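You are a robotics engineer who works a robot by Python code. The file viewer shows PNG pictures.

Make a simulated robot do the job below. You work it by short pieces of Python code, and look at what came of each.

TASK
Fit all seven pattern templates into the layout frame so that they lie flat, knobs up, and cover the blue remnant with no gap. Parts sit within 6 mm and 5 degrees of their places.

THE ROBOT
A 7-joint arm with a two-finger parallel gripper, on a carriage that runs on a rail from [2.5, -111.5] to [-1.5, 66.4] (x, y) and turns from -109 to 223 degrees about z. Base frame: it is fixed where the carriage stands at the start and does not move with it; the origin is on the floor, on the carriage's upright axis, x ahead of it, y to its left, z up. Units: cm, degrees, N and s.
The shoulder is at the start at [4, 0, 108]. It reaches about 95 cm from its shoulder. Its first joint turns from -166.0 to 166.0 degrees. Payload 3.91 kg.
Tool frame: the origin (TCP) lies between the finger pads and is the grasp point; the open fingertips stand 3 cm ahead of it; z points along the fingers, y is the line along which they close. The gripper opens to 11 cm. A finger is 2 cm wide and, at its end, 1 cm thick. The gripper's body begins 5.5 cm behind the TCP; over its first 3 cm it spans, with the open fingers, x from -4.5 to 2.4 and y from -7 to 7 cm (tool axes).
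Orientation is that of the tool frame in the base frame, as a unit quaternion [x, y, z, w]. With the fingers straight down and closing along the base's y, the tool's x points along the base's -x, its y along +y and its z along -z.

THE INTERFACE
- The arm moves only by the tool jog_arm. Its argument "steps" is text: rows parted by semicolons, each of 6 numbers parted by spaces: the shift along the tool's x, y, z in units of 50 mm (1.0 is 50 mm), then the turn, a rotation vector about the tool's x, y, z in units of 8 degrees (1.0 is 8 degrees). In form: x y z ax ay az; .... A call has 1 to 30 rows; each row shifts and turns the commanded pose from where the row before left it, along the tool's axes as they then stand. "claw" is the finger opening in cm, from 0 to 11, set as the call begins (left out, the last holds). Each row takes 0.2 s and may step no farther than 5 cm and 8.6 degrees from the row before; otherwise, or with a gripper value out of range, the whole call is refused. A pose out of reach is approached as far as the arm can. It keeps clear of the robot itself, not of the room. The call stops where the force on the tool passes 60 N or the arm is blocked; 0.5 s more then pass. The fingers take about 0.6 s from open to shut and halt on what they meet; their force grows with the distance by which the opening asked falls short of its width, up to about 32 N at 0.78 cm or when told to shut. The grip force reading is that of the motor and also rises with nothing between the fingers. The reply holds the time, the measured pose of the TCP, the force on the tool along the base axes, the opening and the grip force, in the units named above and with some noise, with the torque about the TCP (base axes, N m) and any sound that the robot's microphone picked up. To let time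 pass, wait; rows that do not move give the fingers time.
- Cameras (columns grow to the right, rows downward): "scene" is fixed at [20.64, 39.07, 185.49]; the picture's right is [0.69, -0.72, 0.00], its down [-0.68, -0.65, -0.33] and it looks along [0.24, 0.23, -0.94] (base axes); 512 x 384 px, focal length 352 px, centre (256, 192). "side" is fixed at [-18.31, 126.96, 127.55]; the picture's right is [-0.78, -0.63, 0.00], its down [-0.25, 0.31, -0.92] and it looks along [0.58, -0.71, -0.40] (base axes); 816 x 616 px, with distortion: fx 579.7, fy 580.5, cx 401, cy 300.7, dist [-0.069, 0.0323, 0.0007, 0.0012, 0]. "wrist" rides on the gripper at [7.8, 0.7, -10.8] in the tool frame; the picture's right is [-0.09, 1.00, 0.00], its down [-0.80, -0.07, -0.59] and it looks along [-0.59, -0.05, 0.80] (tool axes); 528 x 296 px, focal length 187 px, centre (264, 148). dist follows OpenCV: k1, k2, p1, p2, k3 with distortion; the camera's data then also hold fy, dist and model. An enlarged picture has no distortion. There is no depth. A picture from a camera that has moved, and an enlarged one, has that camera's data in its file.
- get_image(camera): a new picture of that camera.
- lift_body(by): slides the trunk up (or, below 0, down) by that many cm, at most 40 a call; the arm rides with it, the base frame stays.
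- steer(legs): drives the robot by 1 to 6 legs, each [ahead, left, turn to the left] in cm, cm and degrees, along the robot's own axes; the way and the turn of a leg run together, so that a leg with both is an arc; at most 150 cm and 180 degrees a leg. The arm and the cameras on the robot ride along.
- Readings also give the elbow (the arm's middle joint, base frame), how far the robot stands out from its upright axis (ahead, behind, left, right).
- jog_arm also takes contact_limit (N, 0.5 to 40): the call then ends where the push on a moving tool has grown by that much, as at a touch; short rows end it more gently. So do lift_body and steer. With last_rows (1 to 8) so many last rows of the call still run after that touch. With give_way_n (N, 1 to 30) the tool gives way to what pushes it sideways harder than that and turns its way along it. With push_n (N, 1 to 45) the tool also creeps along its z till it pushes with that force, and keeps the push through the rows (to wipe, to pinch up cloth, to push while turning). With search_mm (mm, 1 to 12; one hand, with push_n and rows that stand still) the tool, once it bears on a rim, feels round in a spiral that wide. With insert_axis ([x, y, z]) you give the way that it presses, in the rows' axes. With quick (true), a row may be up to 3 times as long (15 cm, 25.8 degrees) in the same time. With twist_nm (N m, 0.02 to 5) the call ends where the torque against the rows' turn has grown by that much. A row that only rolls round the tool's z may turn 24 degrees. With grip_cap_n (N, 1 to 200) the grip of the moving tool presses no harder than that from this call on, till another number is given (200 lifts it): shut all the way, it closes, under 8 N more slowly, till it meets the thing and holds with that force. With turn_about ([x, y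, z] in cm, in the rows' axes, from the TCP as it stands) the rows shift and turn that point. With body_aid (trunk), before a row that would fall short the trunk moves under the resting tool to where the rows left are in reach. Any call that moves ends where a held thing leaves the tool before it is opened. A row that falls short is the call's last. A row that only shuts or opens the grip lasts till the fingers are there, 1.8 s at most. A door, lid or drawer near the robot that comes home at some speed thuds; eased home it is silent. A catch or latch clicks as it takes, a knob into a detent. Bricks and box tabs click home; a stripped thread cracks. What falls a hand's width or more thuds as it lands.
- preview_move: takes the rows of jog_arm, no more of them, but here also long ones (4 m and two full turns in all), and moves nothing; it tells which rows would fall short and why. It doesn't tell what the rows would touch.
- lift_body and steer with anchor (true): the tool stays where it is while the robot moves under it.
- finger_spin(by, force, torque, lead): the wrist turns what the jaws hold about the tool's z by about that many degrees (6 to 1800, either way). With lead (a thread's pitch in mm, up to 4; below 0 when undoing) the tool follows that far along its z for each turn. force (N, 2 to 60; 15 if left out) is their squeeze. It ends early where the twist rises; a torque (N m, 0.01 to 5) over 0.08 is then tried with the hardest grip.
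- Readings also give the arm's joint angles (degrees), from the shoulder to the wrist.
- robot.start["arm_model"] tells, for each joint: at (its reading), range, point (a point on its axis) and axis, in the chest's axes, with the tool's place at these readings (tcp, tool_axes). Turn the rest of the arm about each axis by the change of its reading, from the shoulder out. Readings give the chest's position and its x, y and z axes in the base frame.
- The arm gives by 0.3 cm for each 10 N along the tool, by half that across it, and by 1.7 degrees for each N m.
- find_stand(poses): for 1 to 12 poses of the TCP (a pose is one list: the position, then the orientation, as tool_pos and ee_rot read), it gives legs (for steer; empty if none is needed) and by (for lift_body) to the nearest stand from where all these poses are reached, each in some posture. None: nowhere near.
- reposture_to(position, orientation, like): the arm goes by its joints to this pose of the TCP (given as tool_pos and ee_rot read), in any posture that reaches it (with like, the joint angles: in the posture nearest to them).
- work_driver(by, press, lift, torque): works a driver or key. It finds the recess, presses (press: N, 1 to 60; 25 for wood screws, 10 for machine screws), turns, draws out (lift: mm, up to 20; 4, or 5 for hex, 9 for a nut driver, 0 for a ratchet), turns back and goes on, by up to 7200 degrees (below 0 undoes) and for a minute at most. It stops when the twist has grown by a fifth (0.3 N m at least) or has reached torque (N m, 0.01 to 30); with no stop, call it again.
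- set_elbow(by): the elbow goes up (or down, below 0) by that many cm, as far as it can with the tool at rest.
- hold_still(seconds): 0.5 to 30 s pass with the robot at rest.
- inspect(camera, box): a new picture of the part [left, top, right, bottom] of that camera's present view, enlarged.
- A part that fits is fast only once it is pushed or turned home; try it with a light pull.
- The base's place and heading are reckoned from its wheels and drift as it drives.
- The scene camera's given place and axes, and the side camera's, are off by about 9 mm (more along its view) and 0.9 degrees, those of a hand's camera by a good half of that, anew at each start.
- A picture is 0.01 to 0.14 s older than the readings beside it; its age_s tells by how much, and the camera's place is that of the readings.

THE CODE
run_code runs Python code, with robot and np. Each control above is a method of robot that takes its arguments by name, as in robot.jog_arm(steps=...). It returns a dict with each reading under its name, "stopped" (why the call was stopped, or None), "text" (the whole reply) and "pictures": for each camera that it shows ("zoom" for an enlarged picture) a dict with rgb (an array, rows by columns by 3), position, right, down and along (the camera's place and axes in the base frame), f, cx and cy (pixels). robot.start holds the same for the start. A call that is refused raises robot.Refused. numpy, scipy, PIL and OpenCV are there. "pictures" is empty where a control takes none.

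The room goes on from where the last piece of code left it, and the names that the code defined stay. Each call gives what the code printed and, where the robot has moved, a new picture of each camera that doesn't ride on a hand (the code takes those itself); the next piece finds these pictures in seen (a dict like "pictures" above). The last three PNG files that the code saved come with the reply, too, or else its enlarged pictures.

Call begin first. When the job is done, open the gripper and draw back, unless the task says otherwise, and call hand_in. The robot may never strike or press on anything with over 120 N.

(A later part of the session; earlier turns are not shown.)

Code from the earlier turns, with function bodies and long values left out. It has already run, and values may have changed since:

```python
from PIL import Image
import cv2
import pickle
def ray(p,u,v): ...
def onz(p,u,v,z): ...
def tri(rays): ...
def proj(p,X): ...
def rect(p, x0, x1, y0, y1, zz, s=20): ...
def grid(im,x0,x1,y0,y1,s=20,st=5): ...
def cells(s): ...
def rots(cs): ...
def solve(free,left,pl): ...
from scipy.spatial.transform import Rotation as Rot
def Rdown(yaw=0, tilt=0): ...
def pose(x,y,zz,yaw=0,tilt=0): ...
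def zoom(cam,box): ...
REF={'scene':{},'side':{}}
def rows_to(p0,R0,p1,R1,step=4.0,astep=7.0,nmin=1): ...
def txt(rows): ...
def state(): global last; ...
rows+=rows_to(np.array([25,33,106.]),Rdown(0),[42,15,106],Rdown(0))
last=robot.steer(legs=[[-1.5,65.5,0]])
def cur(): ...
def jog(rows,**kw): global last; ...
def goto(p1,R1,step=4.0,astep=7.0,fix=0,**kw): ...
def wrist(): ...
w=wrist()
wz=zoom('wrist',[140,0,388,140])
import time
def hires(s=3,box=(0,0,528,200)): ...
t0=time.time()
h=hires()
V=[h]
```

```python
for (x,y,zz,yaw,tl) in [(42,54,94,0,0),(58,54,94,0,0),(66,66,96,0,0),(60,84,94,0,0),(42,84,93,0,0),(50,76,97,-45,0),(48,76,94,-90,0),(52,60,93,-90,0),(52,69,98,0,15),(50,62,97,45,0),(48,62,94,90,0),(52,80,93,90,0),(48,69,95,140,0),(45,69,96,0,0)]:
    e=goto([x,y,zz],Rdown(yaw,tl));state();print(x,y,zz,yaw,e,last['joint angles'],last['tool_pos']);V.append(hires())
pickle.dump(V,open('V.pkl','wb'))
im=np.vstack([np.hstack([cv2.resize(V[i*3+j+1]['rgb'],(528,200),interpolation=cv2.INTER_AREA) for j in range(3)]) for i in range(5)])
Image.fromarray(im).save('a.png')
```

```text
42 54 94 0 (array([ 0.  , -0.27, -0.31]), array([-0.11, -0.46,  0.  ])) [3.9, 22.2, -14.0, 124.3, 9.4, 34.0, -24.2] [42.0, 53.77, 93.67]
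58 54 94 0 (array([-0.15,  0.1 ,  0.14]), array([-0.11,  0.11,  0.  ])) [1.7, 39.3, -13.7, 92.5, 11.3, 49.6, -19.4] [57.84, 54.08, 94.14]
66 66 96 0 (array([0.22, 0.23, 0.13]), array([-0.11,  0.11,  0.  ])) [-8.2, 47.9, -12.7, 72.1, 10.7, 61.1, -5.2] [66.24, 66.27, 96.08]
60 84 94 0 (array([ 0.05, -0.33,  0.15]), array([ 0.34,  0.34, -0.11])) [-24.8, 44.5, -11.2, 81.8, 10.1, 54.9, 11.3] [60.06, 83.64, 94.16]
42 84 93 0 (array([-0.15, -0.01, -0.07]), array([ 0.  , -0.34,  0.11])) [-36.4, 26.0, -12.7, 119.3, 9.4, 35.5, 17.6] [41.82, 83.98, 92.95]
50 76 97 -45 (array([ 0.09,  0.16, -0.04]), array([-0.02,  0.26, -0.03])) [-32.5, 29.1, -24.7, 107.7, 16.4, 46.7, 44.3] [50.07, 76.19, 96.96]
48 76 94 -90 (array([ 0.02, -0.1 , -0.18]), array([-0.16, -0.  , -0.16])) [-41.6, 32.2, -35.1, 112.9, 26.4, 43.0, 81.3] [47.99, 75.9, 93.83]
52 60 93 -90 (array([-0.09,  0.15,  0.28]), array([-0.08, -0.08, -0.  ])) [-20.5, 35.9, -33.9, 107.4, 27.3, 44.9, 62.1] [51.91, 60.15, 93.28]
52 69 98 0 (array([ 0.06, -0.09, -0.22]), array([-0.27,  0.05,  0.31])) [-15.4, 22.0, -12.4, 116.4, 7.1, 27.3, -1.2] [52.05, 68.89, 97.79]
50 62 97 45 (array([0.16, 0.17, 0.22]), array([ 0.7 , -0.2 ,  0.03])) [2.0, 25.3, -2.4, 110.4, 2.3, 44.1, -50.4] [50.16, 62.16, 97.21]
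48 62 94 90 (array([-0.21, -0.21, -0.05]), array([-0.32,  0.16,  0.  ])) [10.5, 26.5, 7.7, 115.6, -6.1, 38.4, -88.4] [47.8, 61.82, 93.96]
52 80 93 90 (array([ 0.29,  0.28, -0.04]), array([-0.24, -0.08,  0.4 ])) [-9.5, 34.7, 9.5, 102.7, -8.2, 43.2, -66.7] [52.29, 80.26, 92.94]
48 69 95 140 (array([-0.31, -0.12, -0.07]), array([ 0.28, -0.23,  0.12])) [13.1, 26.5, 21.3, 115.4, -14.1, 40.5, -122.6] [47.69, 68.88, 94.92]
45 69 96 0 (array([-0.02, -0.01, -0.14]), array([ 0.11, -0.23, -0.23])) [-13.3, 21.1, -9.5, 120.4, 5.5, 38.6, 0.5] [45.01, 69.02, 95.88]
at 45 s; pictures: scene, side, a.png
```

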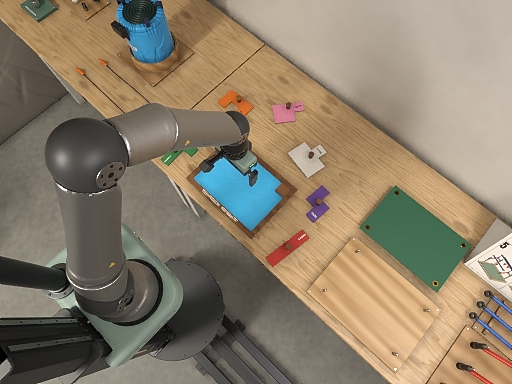

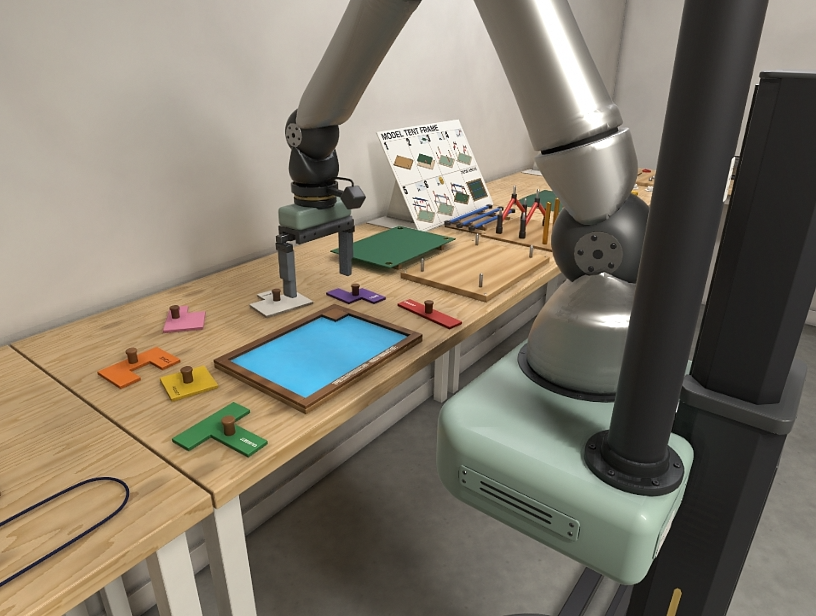

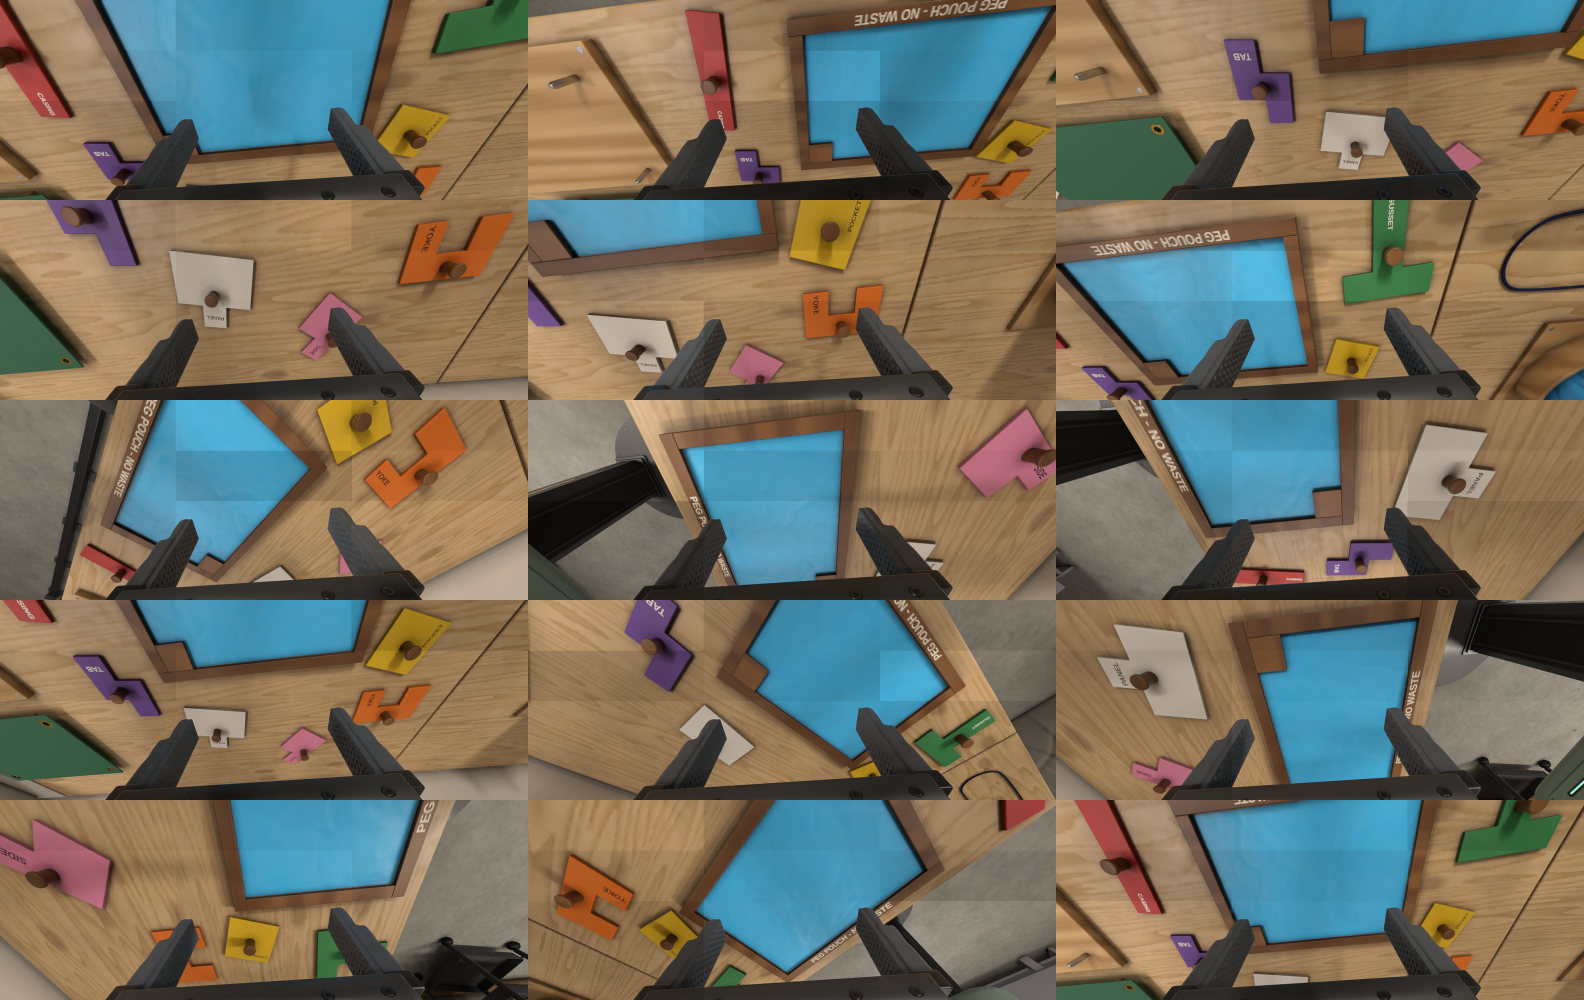

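```python
from scipy.optimize import least_squares
def gmask(h):
    m=np.ones(h['rgb'].shape[:2],np.uint8)
    for poly in [[(300,600),(330,545),(380,545),(465,415),(535,345),(590,345),(610,415),(550,548),(1045,520),(972,390),(980,315),(1040,312),(1075,365),(1105,365),(1220,500),(1245,505),(1285,560),(1285,600)]]:
        cv2.fillPoly(m,[np.array(poly,np.int32)],0)
    return m
def rectm(p,x0,x1,y0,y1,zz,s=20,mask=None):
    H=int((x1-x0)*s);W=int((y1-y0)*s)
    vv,uu=np.mgrid[0:H,0:W]
    X=np.stack([x1-vv/s,y1-uu/s,np.full(vv.shape,zz,float)],-1).reshape(-1,3)
    q=proj(p,X).reshape(H,W,2).astype(np.float32)
    dep=((X-p['position'])@p['along']).reshape(H,W)
    q[dep<1]=-100
    im=cv2.remap(p['rgb'],q[...,0],q[...,1],cv2.INTER_CUBIC)
    if mask is None: mask=np.ones(p['rgb'].shape[:2],np.uint8)
    m=cv2.remap(mask,q[...,0],q[...,1],cv2.INTER_NEAREST)
    return im,m
BB=(32,82,36,100);ZT=80.7;s_=20
sift=cv2.SIFT_create(nfeatures=6000,contrastThreshold=0.01,edgeThreshold=12)
def feats(p,mask=None):
    im,m=rectm(p,*BB,ZT,s_,mask)
    hsv=cv2.cvtColor(cv2.GaussianBlur(im,(0,0),2),cv2.COLOR_RGB2HSV)
    wood=(hsv[...,0]>11)&(hsv[...,0]<21)&(hsv[...,1]>60)&(hsv[...,1]<150)&(hsv[...,2]>95)
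    m=(m>0)&wood
    m[int((82-57.5)*s_):,int((100-85)*s_):int((100-53.5)*s_)]=False
    m=cv2.erode(m.astype(np.uint8),np.ones((15,15)))
    g=np.log(cv2.cvtColor(im,cv2.COLOR_RGB2GRAY).astype(np.float32)+5);g=cv2.GaussianBlur(g,(0,0),0.8)-cv2.GaussianBlur(g,(0,0),10)
    g=np.clip(128+g*900,0,255).astype(np.uint8)
    kp,de=sift.detectAndCompute(g,m)
    if not kp: return np.zeros((0,2)),None,np.zeros((0,2))
    uv=np.array([k.pt for k in kp]);X=np.c_[BB[1]-uv[:,1]/s_,BB[3]-uv[:,0]/s_,np.full(len(uv),ZT)]
    return X[:,:2],de,proj(p,X)
FE=[feats(h,gmask(h)) for h in V];print([len(f[0]) for f in FE])
bf=cv2.BFMatcher()
def match(a,b,lim=3):
    if len(a[0])<5 or len(b[0])<5:return None
    ms=[m[0] for m in bf.knnMatch(a[1],b[1],k=2) if m[0].distance<0.8*m[1].distance]
    ia=np.array([m.queryIdx for m in ms],int);ib=np.array([m.trainIdx for m in ms],int)
    k=np.linalg.norm(a[0][ia]-b[0][ib],axis=1)<lim;ia=ia[k];ib=ib[k]
    if len(ia)<12:return None
    Hh,inl=cv2.findHomography(a[0][ia],b[0][ib],cv2.RANSAC,0.08)
    if Hh is None:return None
    inl=inl[:,0]>0
    if inl.sum()<12:return None
    return a[2][ia[inl]],b[2][ib[inl]]
MM={}
for i in range(len(V)):
    for j in range(i):
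        m=match(FE[i],FE[j])
        if m is not None:MM[i,j]=m
print({k:len(v[0]) for k,v in MM.items()})
```

```text
[1072, 1308, 791, 1459, 3149, 1642, 750, 1157, 817, 899, 2330, 1394, 712, 1191, 1044, 1287]
{(1, 0): 198, (2, 0): 55, (2, 1): 31, (3, 0): 24, (3, 1): 31, (3, 2): 14, (4, 1): 26, (4, 3): 289, (5, 0): 31, (5, 1): 39, (5, 2): 20, (5, 3): 259, (5, 4): 224, (6, 0): 80, (6, 1): 73, (6, 2): 37, (7, 0): 28, (7, 1): 20, (7, 3): 158, (7, 4): 168, (7, 5): 91, (8, 3): 66, (8, 4): 85, (8, 5): 48, (8, 7): 24, (9, 0): 24, (9, 1): 29, (9, 2): 21, (9, 3): 20, (9, 4): 21, (9, 5): 29, (9, 6): 24, (9, 8): 23, (10, 0): 77, (10, 1): 135, (10, 2): 38, (10, 3): 155, (10, 4): 271, (10, 5): 153, (10, 6): 28, (10, 7): 124, (10, 8): 113, (10, 9): 47, (11, 0): 34, (11, 1): 24, (11, 3): 160, (11, 4): 175, (11, 5): 137, (11, 7): 106, (11, 8): 38, (11, 9): 62, (11, 10): 198, (12, 3): 19, (12, 4): 58, (12, 7): 26, (12, 8): 38, (12, 9): 16, (12, 10): 64, (12, 11): 37, (13, 0): 52, (13, 1): 60, (13, 2): 17, (13, 3): 152, (13, 4): 108, (13, 5): 107, (13, 6): 30, (13, 7): 112, (13, 8): 35, (13, 10): 78, (13, 11): 21, (14, 0): 28, (14, 1): 34, (14, 2): 19, (14, 3): 79, (14, 4): 58, (14, 5): 92, (14, 7): 26, (14, 8): 29, (14, 10): 91, (14, 11): 22, (14, 13): 67, (15, 0): 240, (15, 1): 241, (15, 2): 68, (15, 3): 87, (15, 4): 52, (15, 5): 70, (15, 6): 80, (15, 7): 65, (15, 8): 22, (15, 9): 39, (15, 10): 177, (15, 11): 78, (15, 12): 15, (15, 13): 84, (15, 14): 64}
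at 45 s; pictures: none, as the robot has not moved
```

```python
def camR(p):
    M=np.c_[p['right'],p['down'],p['along']];U_,_,Vt=np.linalg.svd(M);return U_@Vt
def corr(p,c,dw=None):
    R=camR(p);o=dict(p)
    pos=np.array(p['position'])+R@c[:3];R=R@Rot.from_rotvec(np.radians(c[3:6])).as_matrix()
    if dw is not None:
        pos=pos+dw[:3];R=Rot.from_rotvec(np.radians(dw[3:])).as_matrix()@R
    o.update(position=pos,right=R[:,0],down=R[:,1],along=R[:,2])
    if len(c)>6:o['f']=p['f']*(1+c[6])
    return o
def back(p,uv,zz,sl=(0,0)):
    uv=np.atleast_2d(uv).astype(float)
    d=np.outer((uv[:,0]-p['cx'])/p['f'],p['right'])+np.outer((uv[:,1]-p['cy'])/p['f'],p['down'])+p['along']
    o=np.array(p['position']);n=np.array([-sl[0],-sl[1],1.]);c=zz-sl[0]*50-sl[1]*69
    t=(c-o@n)/(d@n);return o+d*t[:,None]
def resid(x,per=False):
    c=x[:7];zt=x[7];sl=x[8:10]
    C=[corr(h,c,x[10+6*i:16+6*i] if per else None) for i,h in enumerate(V)]
    r=[]
    for (i,j),(a,b) in MM.items():
        a=a[:60];b=b[:60]
        r.append((back(C[i],a,zt,sl)-back(C[j],b,zt,sl))[:,:2].ravel()/0.03)
    if per: r.append((x[10:].reshape(-1,6)/np.array([.02,.02,.02,.04,.04,.04])).ravel()*2)
    return np.concatenate(r)
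rng=np.random.default_rng(0)
for k in MM:
    pi=rng.permutation(len(MM[k][0]));MM[k]=(MM[k][0][pi],MM[k][1][pi])
x0=np.zeros(10);x0[7]=ZT
print(np.std(resid(x0))*0.03)
o=least_squares(resid,x0,loss='soft_l1');print(o.x.round(4),np.std(o.fun)*0.03,np.median(abs(o.fun))*.03)
o2=least_squares(lambda x:resid(x,True),np.r_[o.x,np.zeros(6*len(V))],loss='soft_l1');print(o2.x[:10].round(4),np.median(abs(o2.fun))*.03)
print(o2.x[10:].reshape(-1,6).round(3))
```

```text
0.6601471782397226
[-6.97000e-02 -1.89900e-01  1.09400e-01 -6.39600e-01  9.71400e-01
 -1.95000e-02  1.00000e-03  7.99913e+01  3.90000e-03  3.00000e-04] 0.09290256405241995 0.0671737165546773
[-8.84000e-02 -1.52700e-01  1.84300e-01 -5.08800e-01  9.56000e-01
 -2.70000e-03  3.00000e-04  8.00064e+01 -1.10000e-03 -2.00000e-04] 0.012325153205608785
[[-0.018 -0.05  -0.045  0.001  0.03   0.05 ]
 [ 0.007  0.015 -0.006 -0.001  0.094 -0.005]
 [-0.004  0.047  0.038 -0.001  0.034 -0.001]
 [-0.066 -0.023 -0.007  0.006  0.006  0.077]
 [ 0.091  0.091  0.046 -0.058 -0.041 -0.087]
 [-0.008 -0.111 -0.034  0.04  -0.007  0.048]
 [ 0.054 -0.065  0.05   0.006 -0.013  0.032]
 [-0.011 -0.006  0.063 -0.003 -0.01   0.032]
 [ 0.003  0.043  0.001  0.008 -0.008 -0.008]
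 [-0.017 -0.003  0.036 -0.063  0.023  0.059]
 [ 0.     0.015 -0.003  0.012 -0.001 -0.113]
 [ 0.076  0.01  -0.008  0.009 -0.046 -0.003]
 [ 0.041 -0.003 -0.015 -0.001 -0.    -0.022]
 [-0.065 -0.004 -0.02  -0.007 -0.016 -0.007]
 [-0.003 -0.063 -0.003 -0.03   0.001 -0.038]
 [ 0.028  0.031  0.116 -0.006 -0.001 -0.018]]
at 45 s; pictures: none, as the robot has not moved
```

```python
CAL=o2.x[:7].copy()
VC=[corr(h,CAL,o2.x[10+6*i:16+6*i]) for i,h in enumerate(V)]
def mos(zz,B,s=20,idx=None):
    ims=[]
    for i,h in enumerate(VC):
        if idx is not None and i not in idx:continue
        im,m=rectm(h,*B,zz,s,gmask(h));im=im.astype(np.float32);im[m==0]=np.nan;ims.append(im)
    import warnings
    with warnings.catch_warnings():
        warnings.simplefilter('ignore')
        return np.nan_to_num(np.nanmedian(ims,0)).astype(np.uint8)
B=(32,84,38,102)
Image.fromarray(grid(mos(80.6,B),*B)).save('a.png')
B2=(32,58,53,86)
Image.fromarray(grid(mos(81.4,B2,40),*B2,s=40,st=2)).save('b.png')
```

```text
at 45 s; pictures: a.png, b.png
```

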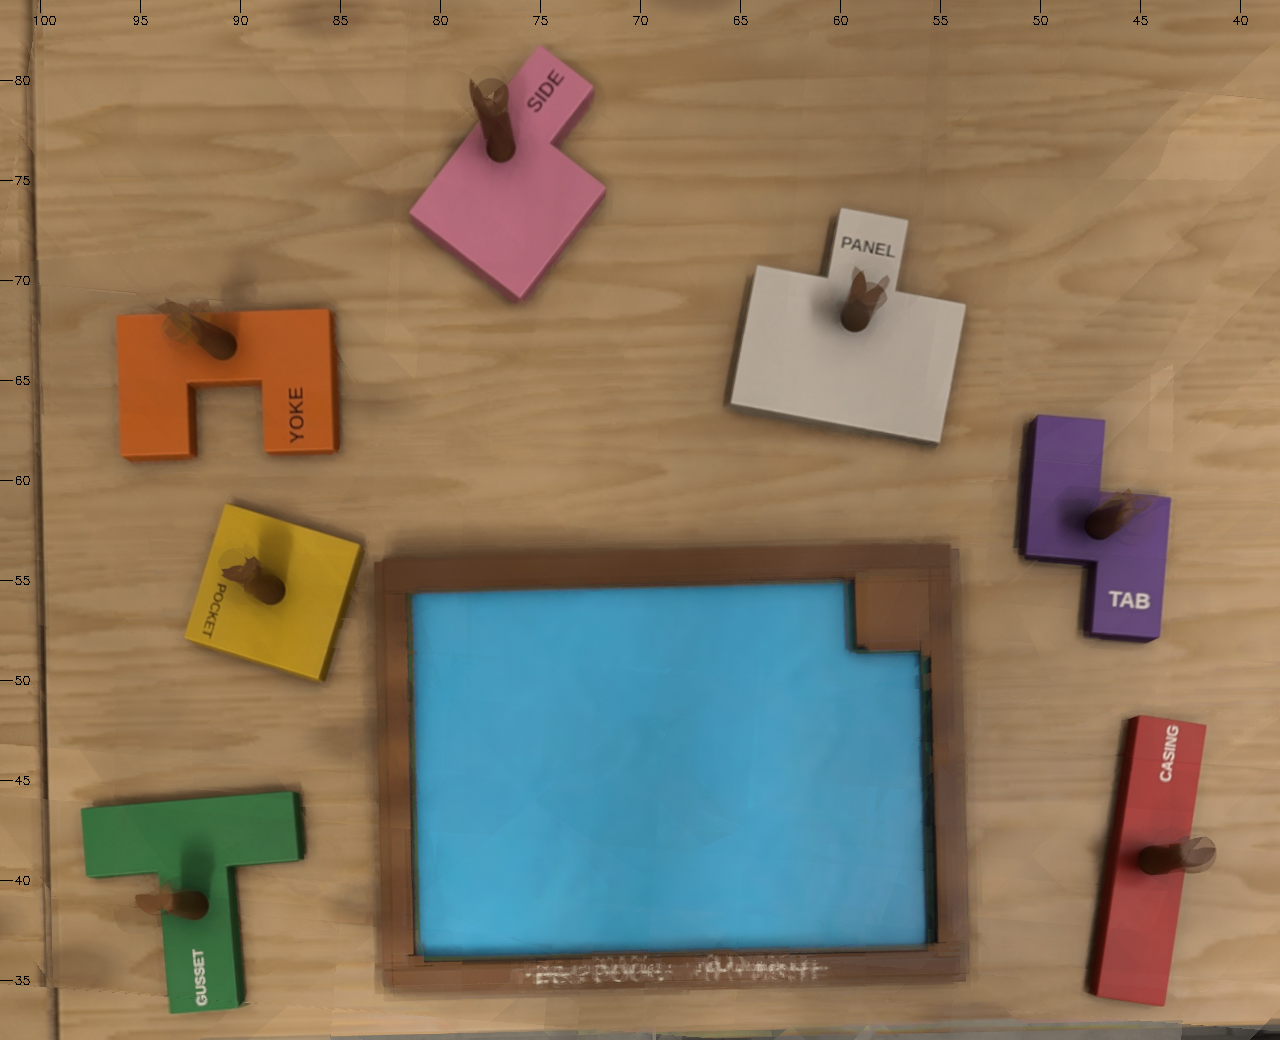

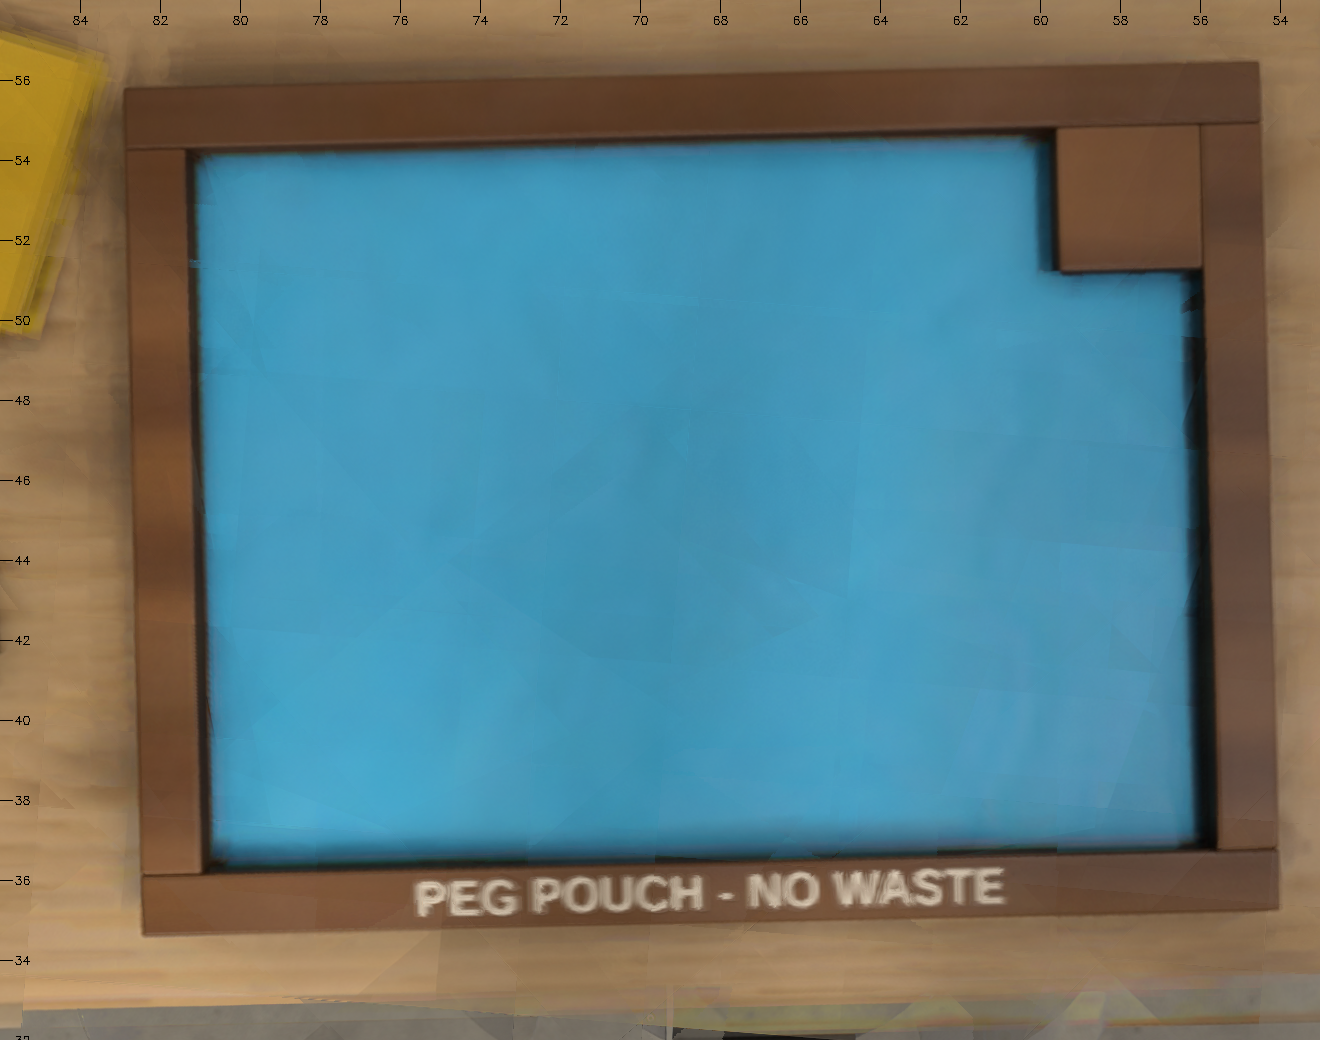

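```python
K1=dict(U=(66.8,90.9),O=(54.5,88.4),T=(38.8,92.3),P=(76.6,77.0),W=(68.1,59.2),S=(57.7,47.0),I=(41.0,44.4))
rowsim=[]
for zz in (82.6,82.8,83.0,83.2):
    rowsim.append(np.hstack([mos(zz,(k[0]-2,k[0]+2,k[1]-2,k[1]+2),50) for k in K1.values()]))
Image.fromarray(np.vstack(rowsim)).save('a.png')
Image.fromarray(np.hstack([REF['side']['T']['rgb'],REF['side']['O']['rgb']])).save('b.png')
```

```text
at 45 s; pictures: a.png, b.png
```

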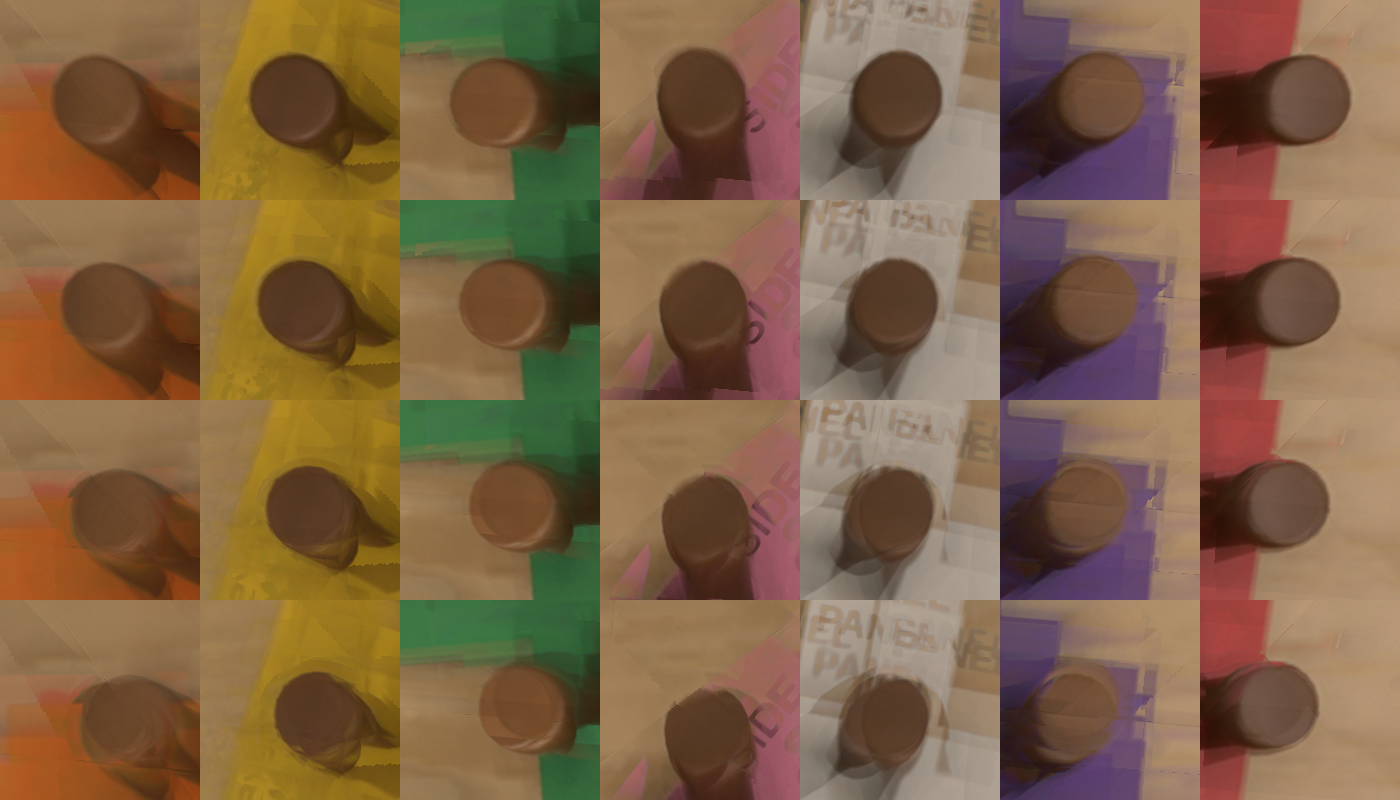

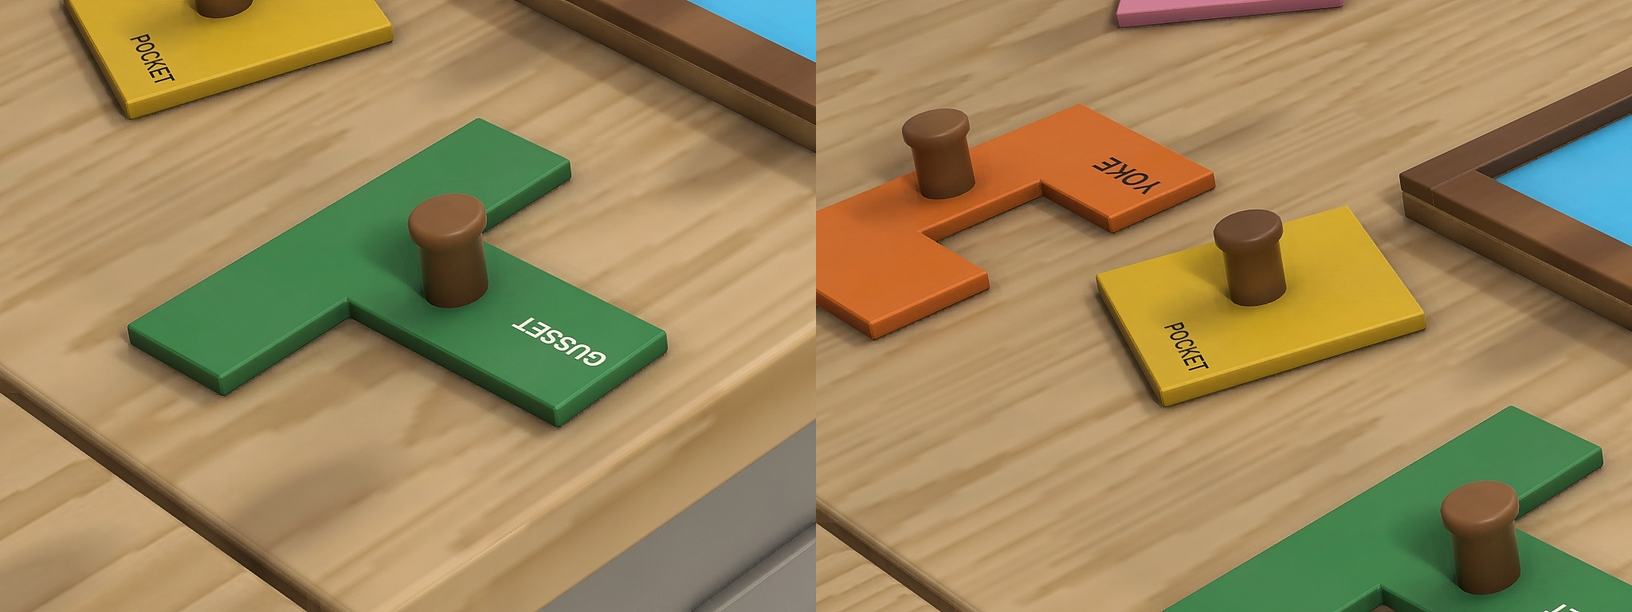

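```python
from scipy.ndimage import map_coordinates,gaussian_filter1d
CELL=3.6;TH=0.6
# outlines in (row,col) corner coords, clockwise in the top view; origin at the knob
OUT=dict(U=[(0,0),(0,3),(2,3),(2,2),(1,2),(1,1),(2,1),(2,0)],O=[(0,0),(0,2),(2,2),(2,0)],
 T=[(0,0),(0,3),(1,3),(1,2),(3,2),(3,1),(1,1),(1,0)],P=[(0,0),(0,3),(1,3),(1,2),(2,2),(2,0)],
 W=[(0,1),(0,2),(1,2),(1,3),(3,3),(3,0),(1,0),(1,1)],S=[(0,0),(0,1),(1,1),(1,2),(3,2),(3,1),(2,1),(2,0)],I=[(0,0),(0,1),(4,1),(4,0)],
 F=[(0,0),(0,6),(1,6),(1,7),(5,7),(5,0)])
KN=dict(U=(.5,1.5),O=(1,1),T=(1.5,1.5),P=(.5,1.5),W=(1.5,1.5),S=(1.5,1),I=(2,.5),F=(2.5,3.5))
def outline(n,ins=0.1):
    P=np.array([(-(r-KN[n][0])*CELL,-(c-KN[n][1])*CELL) for r,c in OUT[n]])
    E=np.roll(P,-1,0)-P;E/=np.linalg.norm(E,axis=1)[:,None]
    N=np.c_[-E[:,1],E[:,0]]
    return P-ins*(N+np.roll(N,1,0)),N
def samples(n,ins=0.1,sp=0.2,mg=0.35):
    P,N=outline(n,ins);Q=[];M=[];ID=[]
    for i in range(len(P)):
        a,b=P[i],P[(i+1)%len(P)];L=np.linalg.norm(b-a)
        for t in np.arange(mg,L-mg,sp):Q.append(a+(b-a)*t/L);M.append(N[i]);ID.append(i)
    Q=np.array(Q);M=np.array(M);return np.c_[Q,np.zeros(len(Q))],np.c_[M,np.zeros(len(M))],np.array(ID)
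def samp(h,X):
    sh=X.shape[:-1];q=proj(h,X.reshape(-1,3))
    if 'fl' not in h: h['fl']=h['rgb'].astype(np.float32)
    out=np.stack([map_coordinates(h['fl'][...,c],[q[:,1],q[:,0]],order=1,cval=np.nan) for c in range(3)],-1)
    dep=(X.reshape(-1,3)-h['position'])@h['along'];out[dep<1]=np.nan
    if 'mask' in h: out[map_coordinates(h['mask'],[q[:,1],q[:,0]],order=0)==0]=np.nan
    return out.reshape(*sh,3)
def chroma(c): return c/(c.sum(-1,keepdims=True)+15)
YAW0=dict(U=1.5,O=-17,T=4,P=50,W=-11,S=-4,I=-7)
PO={n:np.r_[K1[n],80.6,0,0,YAW0[n]] for n in K1}
PO['W'][:2]=(66.7,59.5)
def poseR(x): return Rot.from_euler('xyz',x[3:6],degrees=True)
COL={}
for h in VC:h['mask']=gmask(h)
for n in K1:
    Q,N,_=samples(n,0.7);X=poseR(PO[n]).apply(Q)+PO[n][:3]
    COL[n]=np.nanmedian(np.concatenate([samp(h,X) for h in VC]),0)
print(COL)
def find_edges(h,n,R,t,w=0.3,ins=0.1,mode='sil'):
    Q,N,ID=samples(n,ins);X=R.apply(Q)+t;Nw=R.apply(N)
    vis=((h['position']-X)*Nw).sum(1)>0
    Q=Q.copy()
    if mode=='sil':Q[vis,2]=-TH+0.03;Q[~vis,2]=-0.02
    else:Q[:,2]=-0.02
    X=R.apply(Q)+t
    ts=np.arange(-w-0.1,w+0.1001,0.01)
    c=samp(h,X[:,None]+ts[None,:,None]*Nw[:,None]);ok=~np.isnan(c).any((1,2));c=np.nan_to_num(c)
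    ch=chroma(c);c0=COL[n]/COL[n].sum()
    ok&=np.linalg.norm(c[:,:8].mean(1)/(c[:,:8].mean(1).sum(-1,keepdims=True)+1e-3)-c0,axis=1)<(0.035 if n=='W' else 0.075)
    ok&=c[:,:8].mean((1,2))>0.3*COL[n].mean()
    g=np.linalg.norm(gaussian_filter1d(c,2.5,axis=1,order=1),axis=2)
    if mode=='sil':
        gc=np.linalg.norm(gaussian_filter1d(ch,2.5,axis=1,order=1),axis=2)*300
        g=np.where(vis[:,None],gc,g)
    g=g[:,10:-10];k=g.argmax(1);ok&=(k>0)&(k<g.shape[1]-1)&(g.max(1)>0.8)
    tt=ts[10:-10][k]
    return dict(Q=Q[ok],N=N[ok],uv=proj(h,(X+tt[:,None]*Nw))[ok] ,vis=vis[ok],id=ID[ok],h=h)
def eres(e,R,t):
    h=e['h'];uv=e['uv']
    if len(uv)==0:return np.zeros(0)
    d=np.outer((uv[:,0]-h['cx'])/h['f'],h['right'])+np.outer((uv[:,1]-h['cy'])/h['f'],h['down'])+h['along']
    o=R.inv().apply(h['position']-t);d=R.inv().apply(d)
    Y=o+d*((e['Q'][:,2]-o[2])/d[:,2])[:,None]
    return ((Y-e['Q'])*e['N']).sum(1)
for n in K1:
    x=PO[n].copy();ex=np.zeros(2)
    for w in (0.5,0.3,0.15):
        E=[find_edges(h,n,poseR(x),x[:3],w) for h in VC]
        def f(y):
            xx=np.r_[y[:3],0,0,y[3]]
            return np.concatenate([eres(e,poseR(xx),xx[:3])-np.where(e['vis'],y[5],y[4]) for e in E])
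        o=least_squares(f,np.r_[x[:3],x[5],ex],loss='cauchy',f_scale=0.03);x=np.r_[o.x[:3],0,0,o.x[3]];ex=o.x[4:]
    PO[n]=x;print(n,o.x.round(3),len(o.fun),np.median(abs(o.fun)).round(3))
```

```text
{'U': array([172.34549,  84.64464,  31.37817], dtype=float32), 'O': array([172.7182  , 133.85211 ,  31.836214], dtype=float32), 'T': array([ 57.38681 , 108.745636,  62.049496], dtype=float32), 'P': array([175.49236, 102.24582, 117.75681], dtype=float32), 'W': array([161.0505 , 149.12029, 135.75415], dtype=float32), 'S': array([ 95.      ,  68.72868 , 112.986496], dtype=float32), 'I': array([160.13805,  67.90498,  63.     ], dtype=float32)}
U [ 27.121  46.     80.757   3.272  45.446 -45.245] 36 0.035
O [ 5.4519e+01  8.8470e+01  8.0606e+01 -1.7149e+01 -2.3000e-02  8.0000e-03] 961 0.012
T [ 3.8735e+01  9.2297e+01  8.0619e+01  4.6410e+00 -1.0000e-02 -2.5000e-02] 794 0.01
P [78.771 77.247 81.041 52.221 -1.653  1.53 ] 246 0.006
W [ 6.6762e+01  5.9531e+01  8.0596e+01 -1.0790e+01  1.1000e-02  4.8000e-02] 454 0.01
numpy/_core/fromnumeric.py:3860: RuntimeWarning: Mean of empty slice.
  return _methods._mean(a, axis=axis, dtype=dtype,
numpy/_core/_methods.py:144: RuntimeWarning: invalid value encountered in scalar divide
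  ret = ret.dtype.type(ret / rcount)
S [50.95  55.1   80.623 -4.64   7.435 -7.457] 0 nan
I [ 4.0997e+01  4.4416e+01  8.0588e+01 -8.5800e+00  2.9000e-02  7.0000e-03] 402 0.006
at 45 s; pictures: none, as the robot has not moved
```

```python
import warnings;warnings.simplefilter('ignore')
for n in 'UPS':PO[n]=np.r_[K1[n],80.6,0,0,YAW0[n]]
PO['P'][:2]=(76.5,76.9);PO['P'][5]=51.5
for n in K1:
    x=PO[n].copy();x00=x.copy()
    for w in (0.4,0.3,0.15):
        E=[find_edges(h,n,poseR(x),x[:3],w) for h in VC]
        def f(y):
            xx=np.r_[y[:2],80.6,0,0,y[2]]
            return np.concatenate([eres(e,poseR(xx),xx[:3]) for e in E]+[(y-x00[[0,1,5]])*0.01])
        o=least_squares(f,x[[0,1,5]],loss='soft_l1',f_scale=0.03);x=np.r_[o.x[:2],80.6,0,0,o.x[2]]
    PO[n]=x;print(n,o.x.round(3),len(o.fun),np.median(abs(o.fun)).round(3))
    r=o.fun[:-3];ID=np.concatenate([e['id'] for e in E]);print('   ',[(int(i),int((ID==i).sum()),round(float(np.median(r[ID==i])),3)) for i in np.unique(ID)])
B=(32,84,38,102);base=mos(80.6,B)
im=base.copy()
for n in K1:
    P,_=outline(n);X=poseR(PO[n]).apply(np.c_[P,np.zeros(len(P))])+PO[n][:3]
    cv2.polylines(im,[np.round(np.c_[(B[3]-X[:,1])*20,(B[1]-X[:,0])*20]*16).astype(np.int32)],True,(0,255,255),1,cv2.LINE_AA,4)
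    cv2.circle(im,(int((B[3]-PO[n][1])*20),int((B[1]-PO[n][0])*20)),2,(255,255,255),-1)
Image.fromarray(im).save('a.png')
```

```text
U [66.74  90.889  1.691] 1125 0.011
    [(0, 237, -0.009), (1, 184, -0.009), (2, 99, -0.011), (3, 107, -0.001), (4, 104, -0.01), (5, 59, -0.028), (6, 122, -0.01), (7, 210, -0.011)]
O [ 54.502  88.462 -17.136] 976 0.011
    [(0, 235, 0.0), (1, 250, -0.019), (2, 222, -0.0), (3, 266, -0.01)]
T [38.733 92.323  4.631] 798 0.02
    [(0, 305, -0.009), (1, 90, -0.02), (2, 82, -0.03), (3, 109, -0.021), (4, 14, -0.001), (5, 72, -0.009), (6, 67, -0.021), (7, 56, -0.03)]
P [76.602 76.976 52.199] 781 0.011
    [(0, 176, -0.009), (1, 54, 0.011), (2, 73, -0.001), (3, 90, 0.012), (4, 205, -0.001), (5, 180, 0.008)]
W [ 66.765  59.523 -10.747] 464 0.021
    [(0, 65, 0.002), (1, 50, 0.019), (3, 161, 0.016), (5, 149, 0.022), (6, 2, -0.032), (7, 34, 0.021)]
S [57.775 47.07  -4.679] 761 0.016
    [(0, 73, -0.023), (1, 85, 0.011), (2, 49, -0.021), (3, 256, 0.004), (4, 98, -0.019), (5, 45, 0.025), (6, 70, -0.017), (7, 82, 0.017)]
I [41.    44.395 -8.552] 415 0.009
    [(0, 67, 0.017), (1, 238, -0.006), (2, 56, 0.033), (3, 51, -0.042)]
at 45 s; pictures: a.png
```

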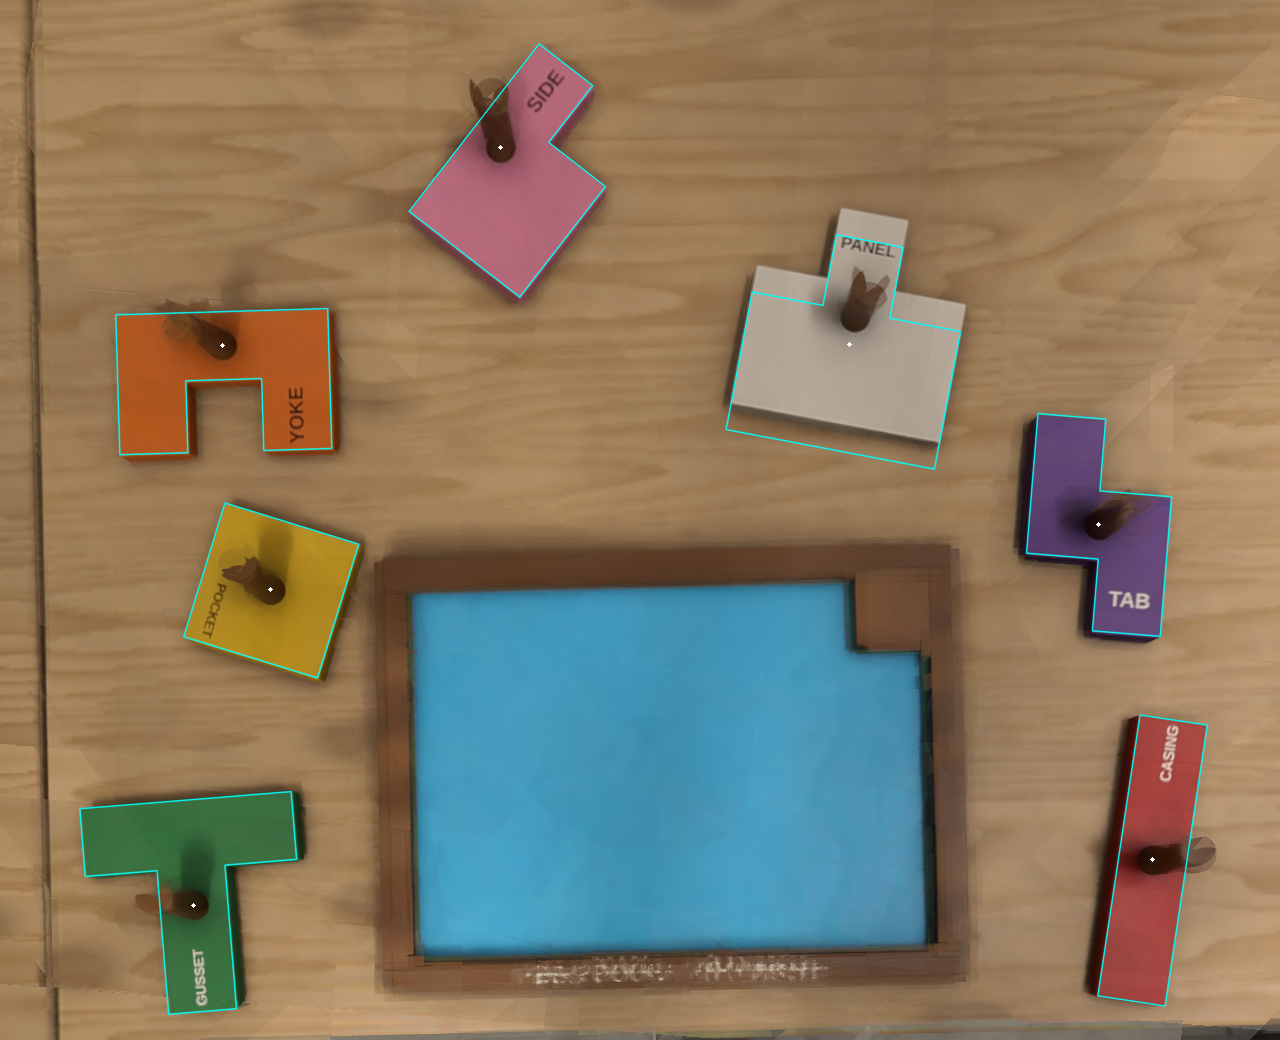

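```python
def fit_flat(views,n,x,zt,ws=(0.4,0.3,0.15),mode='sil',pr=True):
    x=np.array(x,float);x00=x.copy()
    for w in ws:
        E=[find_edges(h,n,poseR(x),x[:3],w,mode=mode) for h in views]
        def f(y):
            xx=np.r_[y[:2],zt,0,0,y[2]]
            return np.concatenate([eres(e,poseR(xx),xx[:3]) for e in E]+[(y-x00[[0,1,5]])*0.01])
        o=least_squares(f,x[[0,1,5]],loss='soft_l1',f_scale=0.02);x=np.r_[o.x[:2],zt,0,0,o.x[2]]
    r=o.fun[:-3];ID=np.concatenate([e['id'] for e in E])
    if pr:print(n,x.round(3),len(r),np.median(abs(r)).round(3),[(int(i),int((ID==i).sum()),round(float(np.median(r[ID==i])),2)) for i in np.unique(ID)])
    return x
PO['W']=fit_flat(VC,'W',[68.1,59.25,80.6,0,0,-10.8],80.6)
def frame_edges(h,x,w=0.25,ins=-0.08):
    R=poseR(x);Q,N,ID=samples('F',ins,sp=0.3);X=R.apply(Q)+x[:3];Nw=R.apply(N)
    vis=((h['position']-X)*Nw).sum(1)<0   # inner wall seen
    ts=np.arange(-w-0.1,w+0.1001,0.01)
    c=samp(h,X[:,None]+ts[None,:,None]*Nw[:,None]);ok=~np.isnan(c).any((1,2));c=np.nan_to_num(c)
    o_=c[:,-8:].mean(1);ok&=(o_[:,0]>1.2*o_[:,1])&(o_[:,1]>1.05*o_[:,2])&(o_[:,0]<165)&(o_[:,0]>55)&(o_[:,0]<2.0*o_[:,1])
    g=gaussian_filter1d(c,2,axis=1,order=1)
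    g=np.where(vis[:,None],g[...,0],g[...,0]-g[...,2])[:,10:-10];k=g.argmax(1);ok&=(k>0)&(k<g.shape[1]-1)&(g.max(1)>1.5)
    tt=ts[10:-10][k]
    return dict(Q=Q[ok],N=N[ok],uv=proj(h,X+tt[:,None]*Nw)[ok],vis=vis[ok],id=ID[ok],h=h)
FR=np.array([45.53,68.47,81.4,0,0,1.37])
for it in range(2):
    E=[frame_edges(h,FR) for h in VC]
    def f(y):
        xx=np.r_[y[:3],0,0,y[3]]
        return np.concatenate([eres(e,poseR(xx),xx[:3])-y[4] for e in E])
    o=least_squares(f,np.r_[FR[[0,1,2,5]],0],loss='soft_l1',f_scale=0.02);FR=np.r_[o.x[:3],0,0,o.x[3]];print(o.x.round(3),len(o.fun),np.median(abs(o.fun)))
r=o.fun+o.x[4];ID=np.concatenate([e['id'] for e in E]);vis=np.concatenate([e['vis'] for e in E])
for v in (0,1):print(v,[(int(i),int(((ID==i)&(vis==v)).sum()),round(float(np.median(r[(ID==i)&(vis==v)])),3)) for i in np.unique(ID)])
```

```text
W [ 68.134  59.263  80.6     0.      0.    -10.711] 1028 0.015 [(0, 87, -0.0), (1, 85, 0.02), (2, 80, 0.0), (3, 193, 0.01), (4, 230, 0.01), (5, 182, 0.02), (6, 103, 0.0), (7, 68, 0.01)]
[ 4.5526e+01  6.8478e+01  8.1483e+01  1.3870e+00 -1.0000e-02] 2405 0.01435872475488686
[ 4.5527e+01  6.8479e+01  8.1482e+01  1.3840e+00 -1.0000e-02] 2338 0.010940985725309105
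0 [(0, 0, nan), (1, 40, -0.01), (2, 14, -0.0), (3, 99, -0.03), (4, 157, -0.029), (5, 163, -0.02)]
1 [(0, 869, -0.011), (1, 70, -0.01), (2, 77, -0.01), (3, 271, 0.001), (4, 255, 0.001), (5, 323, -0.001)]
at 45 s; pictures: none, as the robot has not moved
```

```python
FR[2]=81.47
# nominal mount from the start data
def nomcam(h): return np.array(h['position']),camR(h)
Ms=[];Ts=[]
for h in V:
    Rt=Rot.from_quat(h['tq']);Ms.append(Rt.inv()*Rot.from_matrix(camR(h)));Ts.append(Rt.inv().apply(h['position']-h['tp']))
MR=Rot.concatenate(Ms).mean();MT=np.mean(Ts,0);print(MT,np.std(Ts,0),MR.as_matrix().round(4))
def toolof(h):
    R=Rot.from_matrix(camR(h))*MR.inv();return np.array(h['position'])-R.apply(MT),R
def show():
    p,R=toolof(wrist());print(last['tool_pos'],p.round(2),np.degrees((R*Rdown(0).inv()).as_rotvec()).round(2),last['ft_force'])
show()
for i in range(3): jog([np.zeros(6)]);show()
print('x .05')
for i in range(6): jog([np.array([-.01,0,0,0,0,0])]);show()
print('y .05')
for i in range(6): jog([np.array([0,.01,0,0,0,0])]);show()
print('x -.05, ')
for i in range(6): jog([np.array([.01,0,0,0,0,0])]);show()
print('yaw .2')
for i in range(4): jog([np.array([0,0,0,0,0,-.025])]);show()
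```

```text
[  7.77057955   0.72644685 -10.89431774] [0.06360309 0.07203822 0.06777353] [[-8.710e-02 -8.011e-01 -5.922e-01]
 [ 9.962e-01 -6.960e-02 -5.220e-02]
 [ 6.000e-04 -5.945e-01  8.041e-01]]
[45.01, 69.02, 95.88] [44.96 68.92 95.8 ] [ 0.06 -0.18 -0.11] [0.4, 0.3, 0.3]
[45.01, 69.01, 95.87] [44.96 68.91 95.8 ] [ 0.06 -0.18 -0.1 ] [0.3, -0.6, -0.1]
[45.01, 69.01, 95.87] [44.96 68.91 95.8 ] [ 0.06 -0.18 -0.09] [-0.4, 0.2, -0.9]
[45.01, 69.01, 95.87] [44.96 68.91 95.8 ] [ 0.06 -0.18 -0.09] [0.5, -0.6, -0.4]
x .05
[45.01, 69.01, 95.87] [44.96 68.91 95.8 ] [ 0.06 -0.18 -0.09] [-0.5, -0.5, 0.9]
[45.03, 68.96, 95.98] [45.06 68.95 95.89] [ 0.01 -0.19 -0.14] [-0.1, 0.0, 0.3]
[45.03, 68.97, 95.99] [45.05 68.96 95.89] [ 0.01 -0.2  -0.12] [-0.1, 0.2, 0.1]
[45.03, 68.97, 95.99] [45.05 68.96 95.9 ] [ 0.01 -0.21 -0.12] [-0.4, -0.5, -1.1]
[45.29, 69.06, 95.78] [45.27 68.95 95.91] [ 0.15 -0.21 -0.18] [0.4, 0.1, 0.1]
[45.28, 69.06, 95.79] [45.27 68.95 95.91] [ 0.15 -0.22 -0.19] [-0.6, -0.3, 0.0]
y .05
[45.28, 69.06, 95.79] [45.26 68.95 95.91] [ 0.15 -0.22 -0.19] [-0.3, -0.4, -0.2]
[45.28, 69.06, 95.79] [45.26 68.95 95.92] [ 0.15 -0.22 -0.19] [0.1, 0.7, 0.6]
[45.33, 69.05, 95.96] [45.32 69.04 96.05] [ 0.13 -0.36 -0.03] [-0.1, 0.1, 0.5]
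[45.28, 69.35, 96.0] [45.37 69.02 96.08] [ 0.02 -0.11 -0.09] [-0.5, 0.0, 0.2]
[45.28, 69.35, 96.0] [45.37 69.02 96.08] [ 0.02 -0.1  -0.09] [0.8, -0.9, -0.2]
[45.28, 69.22, 95.93] [45.23 69.15 95.86] [ 0.09 -0.2  -0.2 ] [-0.1, -0.3, -0.8]
x -.05, 
[45.28, 69.22, 95.93] [45.22 69.15 95.86] [ 0.09 -0.2  -0.21] [0.9, -0.5, -0.2]
[45.24, 69.26, 95.79] [45.24 69.31 95.95] [ 0.14 -0.2  -0.1 ] [-0.3, -0.9, -0.4]
[45.25, 69.26, 95.79] [45.25 69.31 95.95] [ 0.15 -0.2  -0.09] [0.1, -0.5, -0.7]
[45.08, 69.2, 96.14] [45.1  69.13 95.86] [ 0.16 -0.17 -0.11] [0.2, 0.0, 0.4]
[45.13, 69.23, 96.11] [45.18 69.22 96.02] [ 0.07 -0.16 -0.11] [-0.5, 0.2, -0.4]
[45.13, 69.23, 96.11] [45.18 69.22 96.02] [ 0.08 -0.16 -0.1 ] [0.7, -0.2, 0.1]
yaw .2
[45.13, 69.23, 96.11] [45.18 69.22 96.02] [ 0.08 -0.15 -0.1 ] [-0.1, 0.2, 0.2]
[45.14, 69.32, 95.9] [44.91 69.15 96.06] [ 0.09 -0.24  0.41] [-0.9, -0.6, 0.9]
[45.14, 69.33, 95.9] [44.91 69.16 96.05] [ 0.09 -0.24  0.43] [-0.3, 0.1, 0.5]
[45.15, 69.33, 95.9] [44.91 69.16 96.05] [ 0.09 -0.23  0.43] [0.0, -0.3, 0.1]
at 54 s; pictures: scene, side
```

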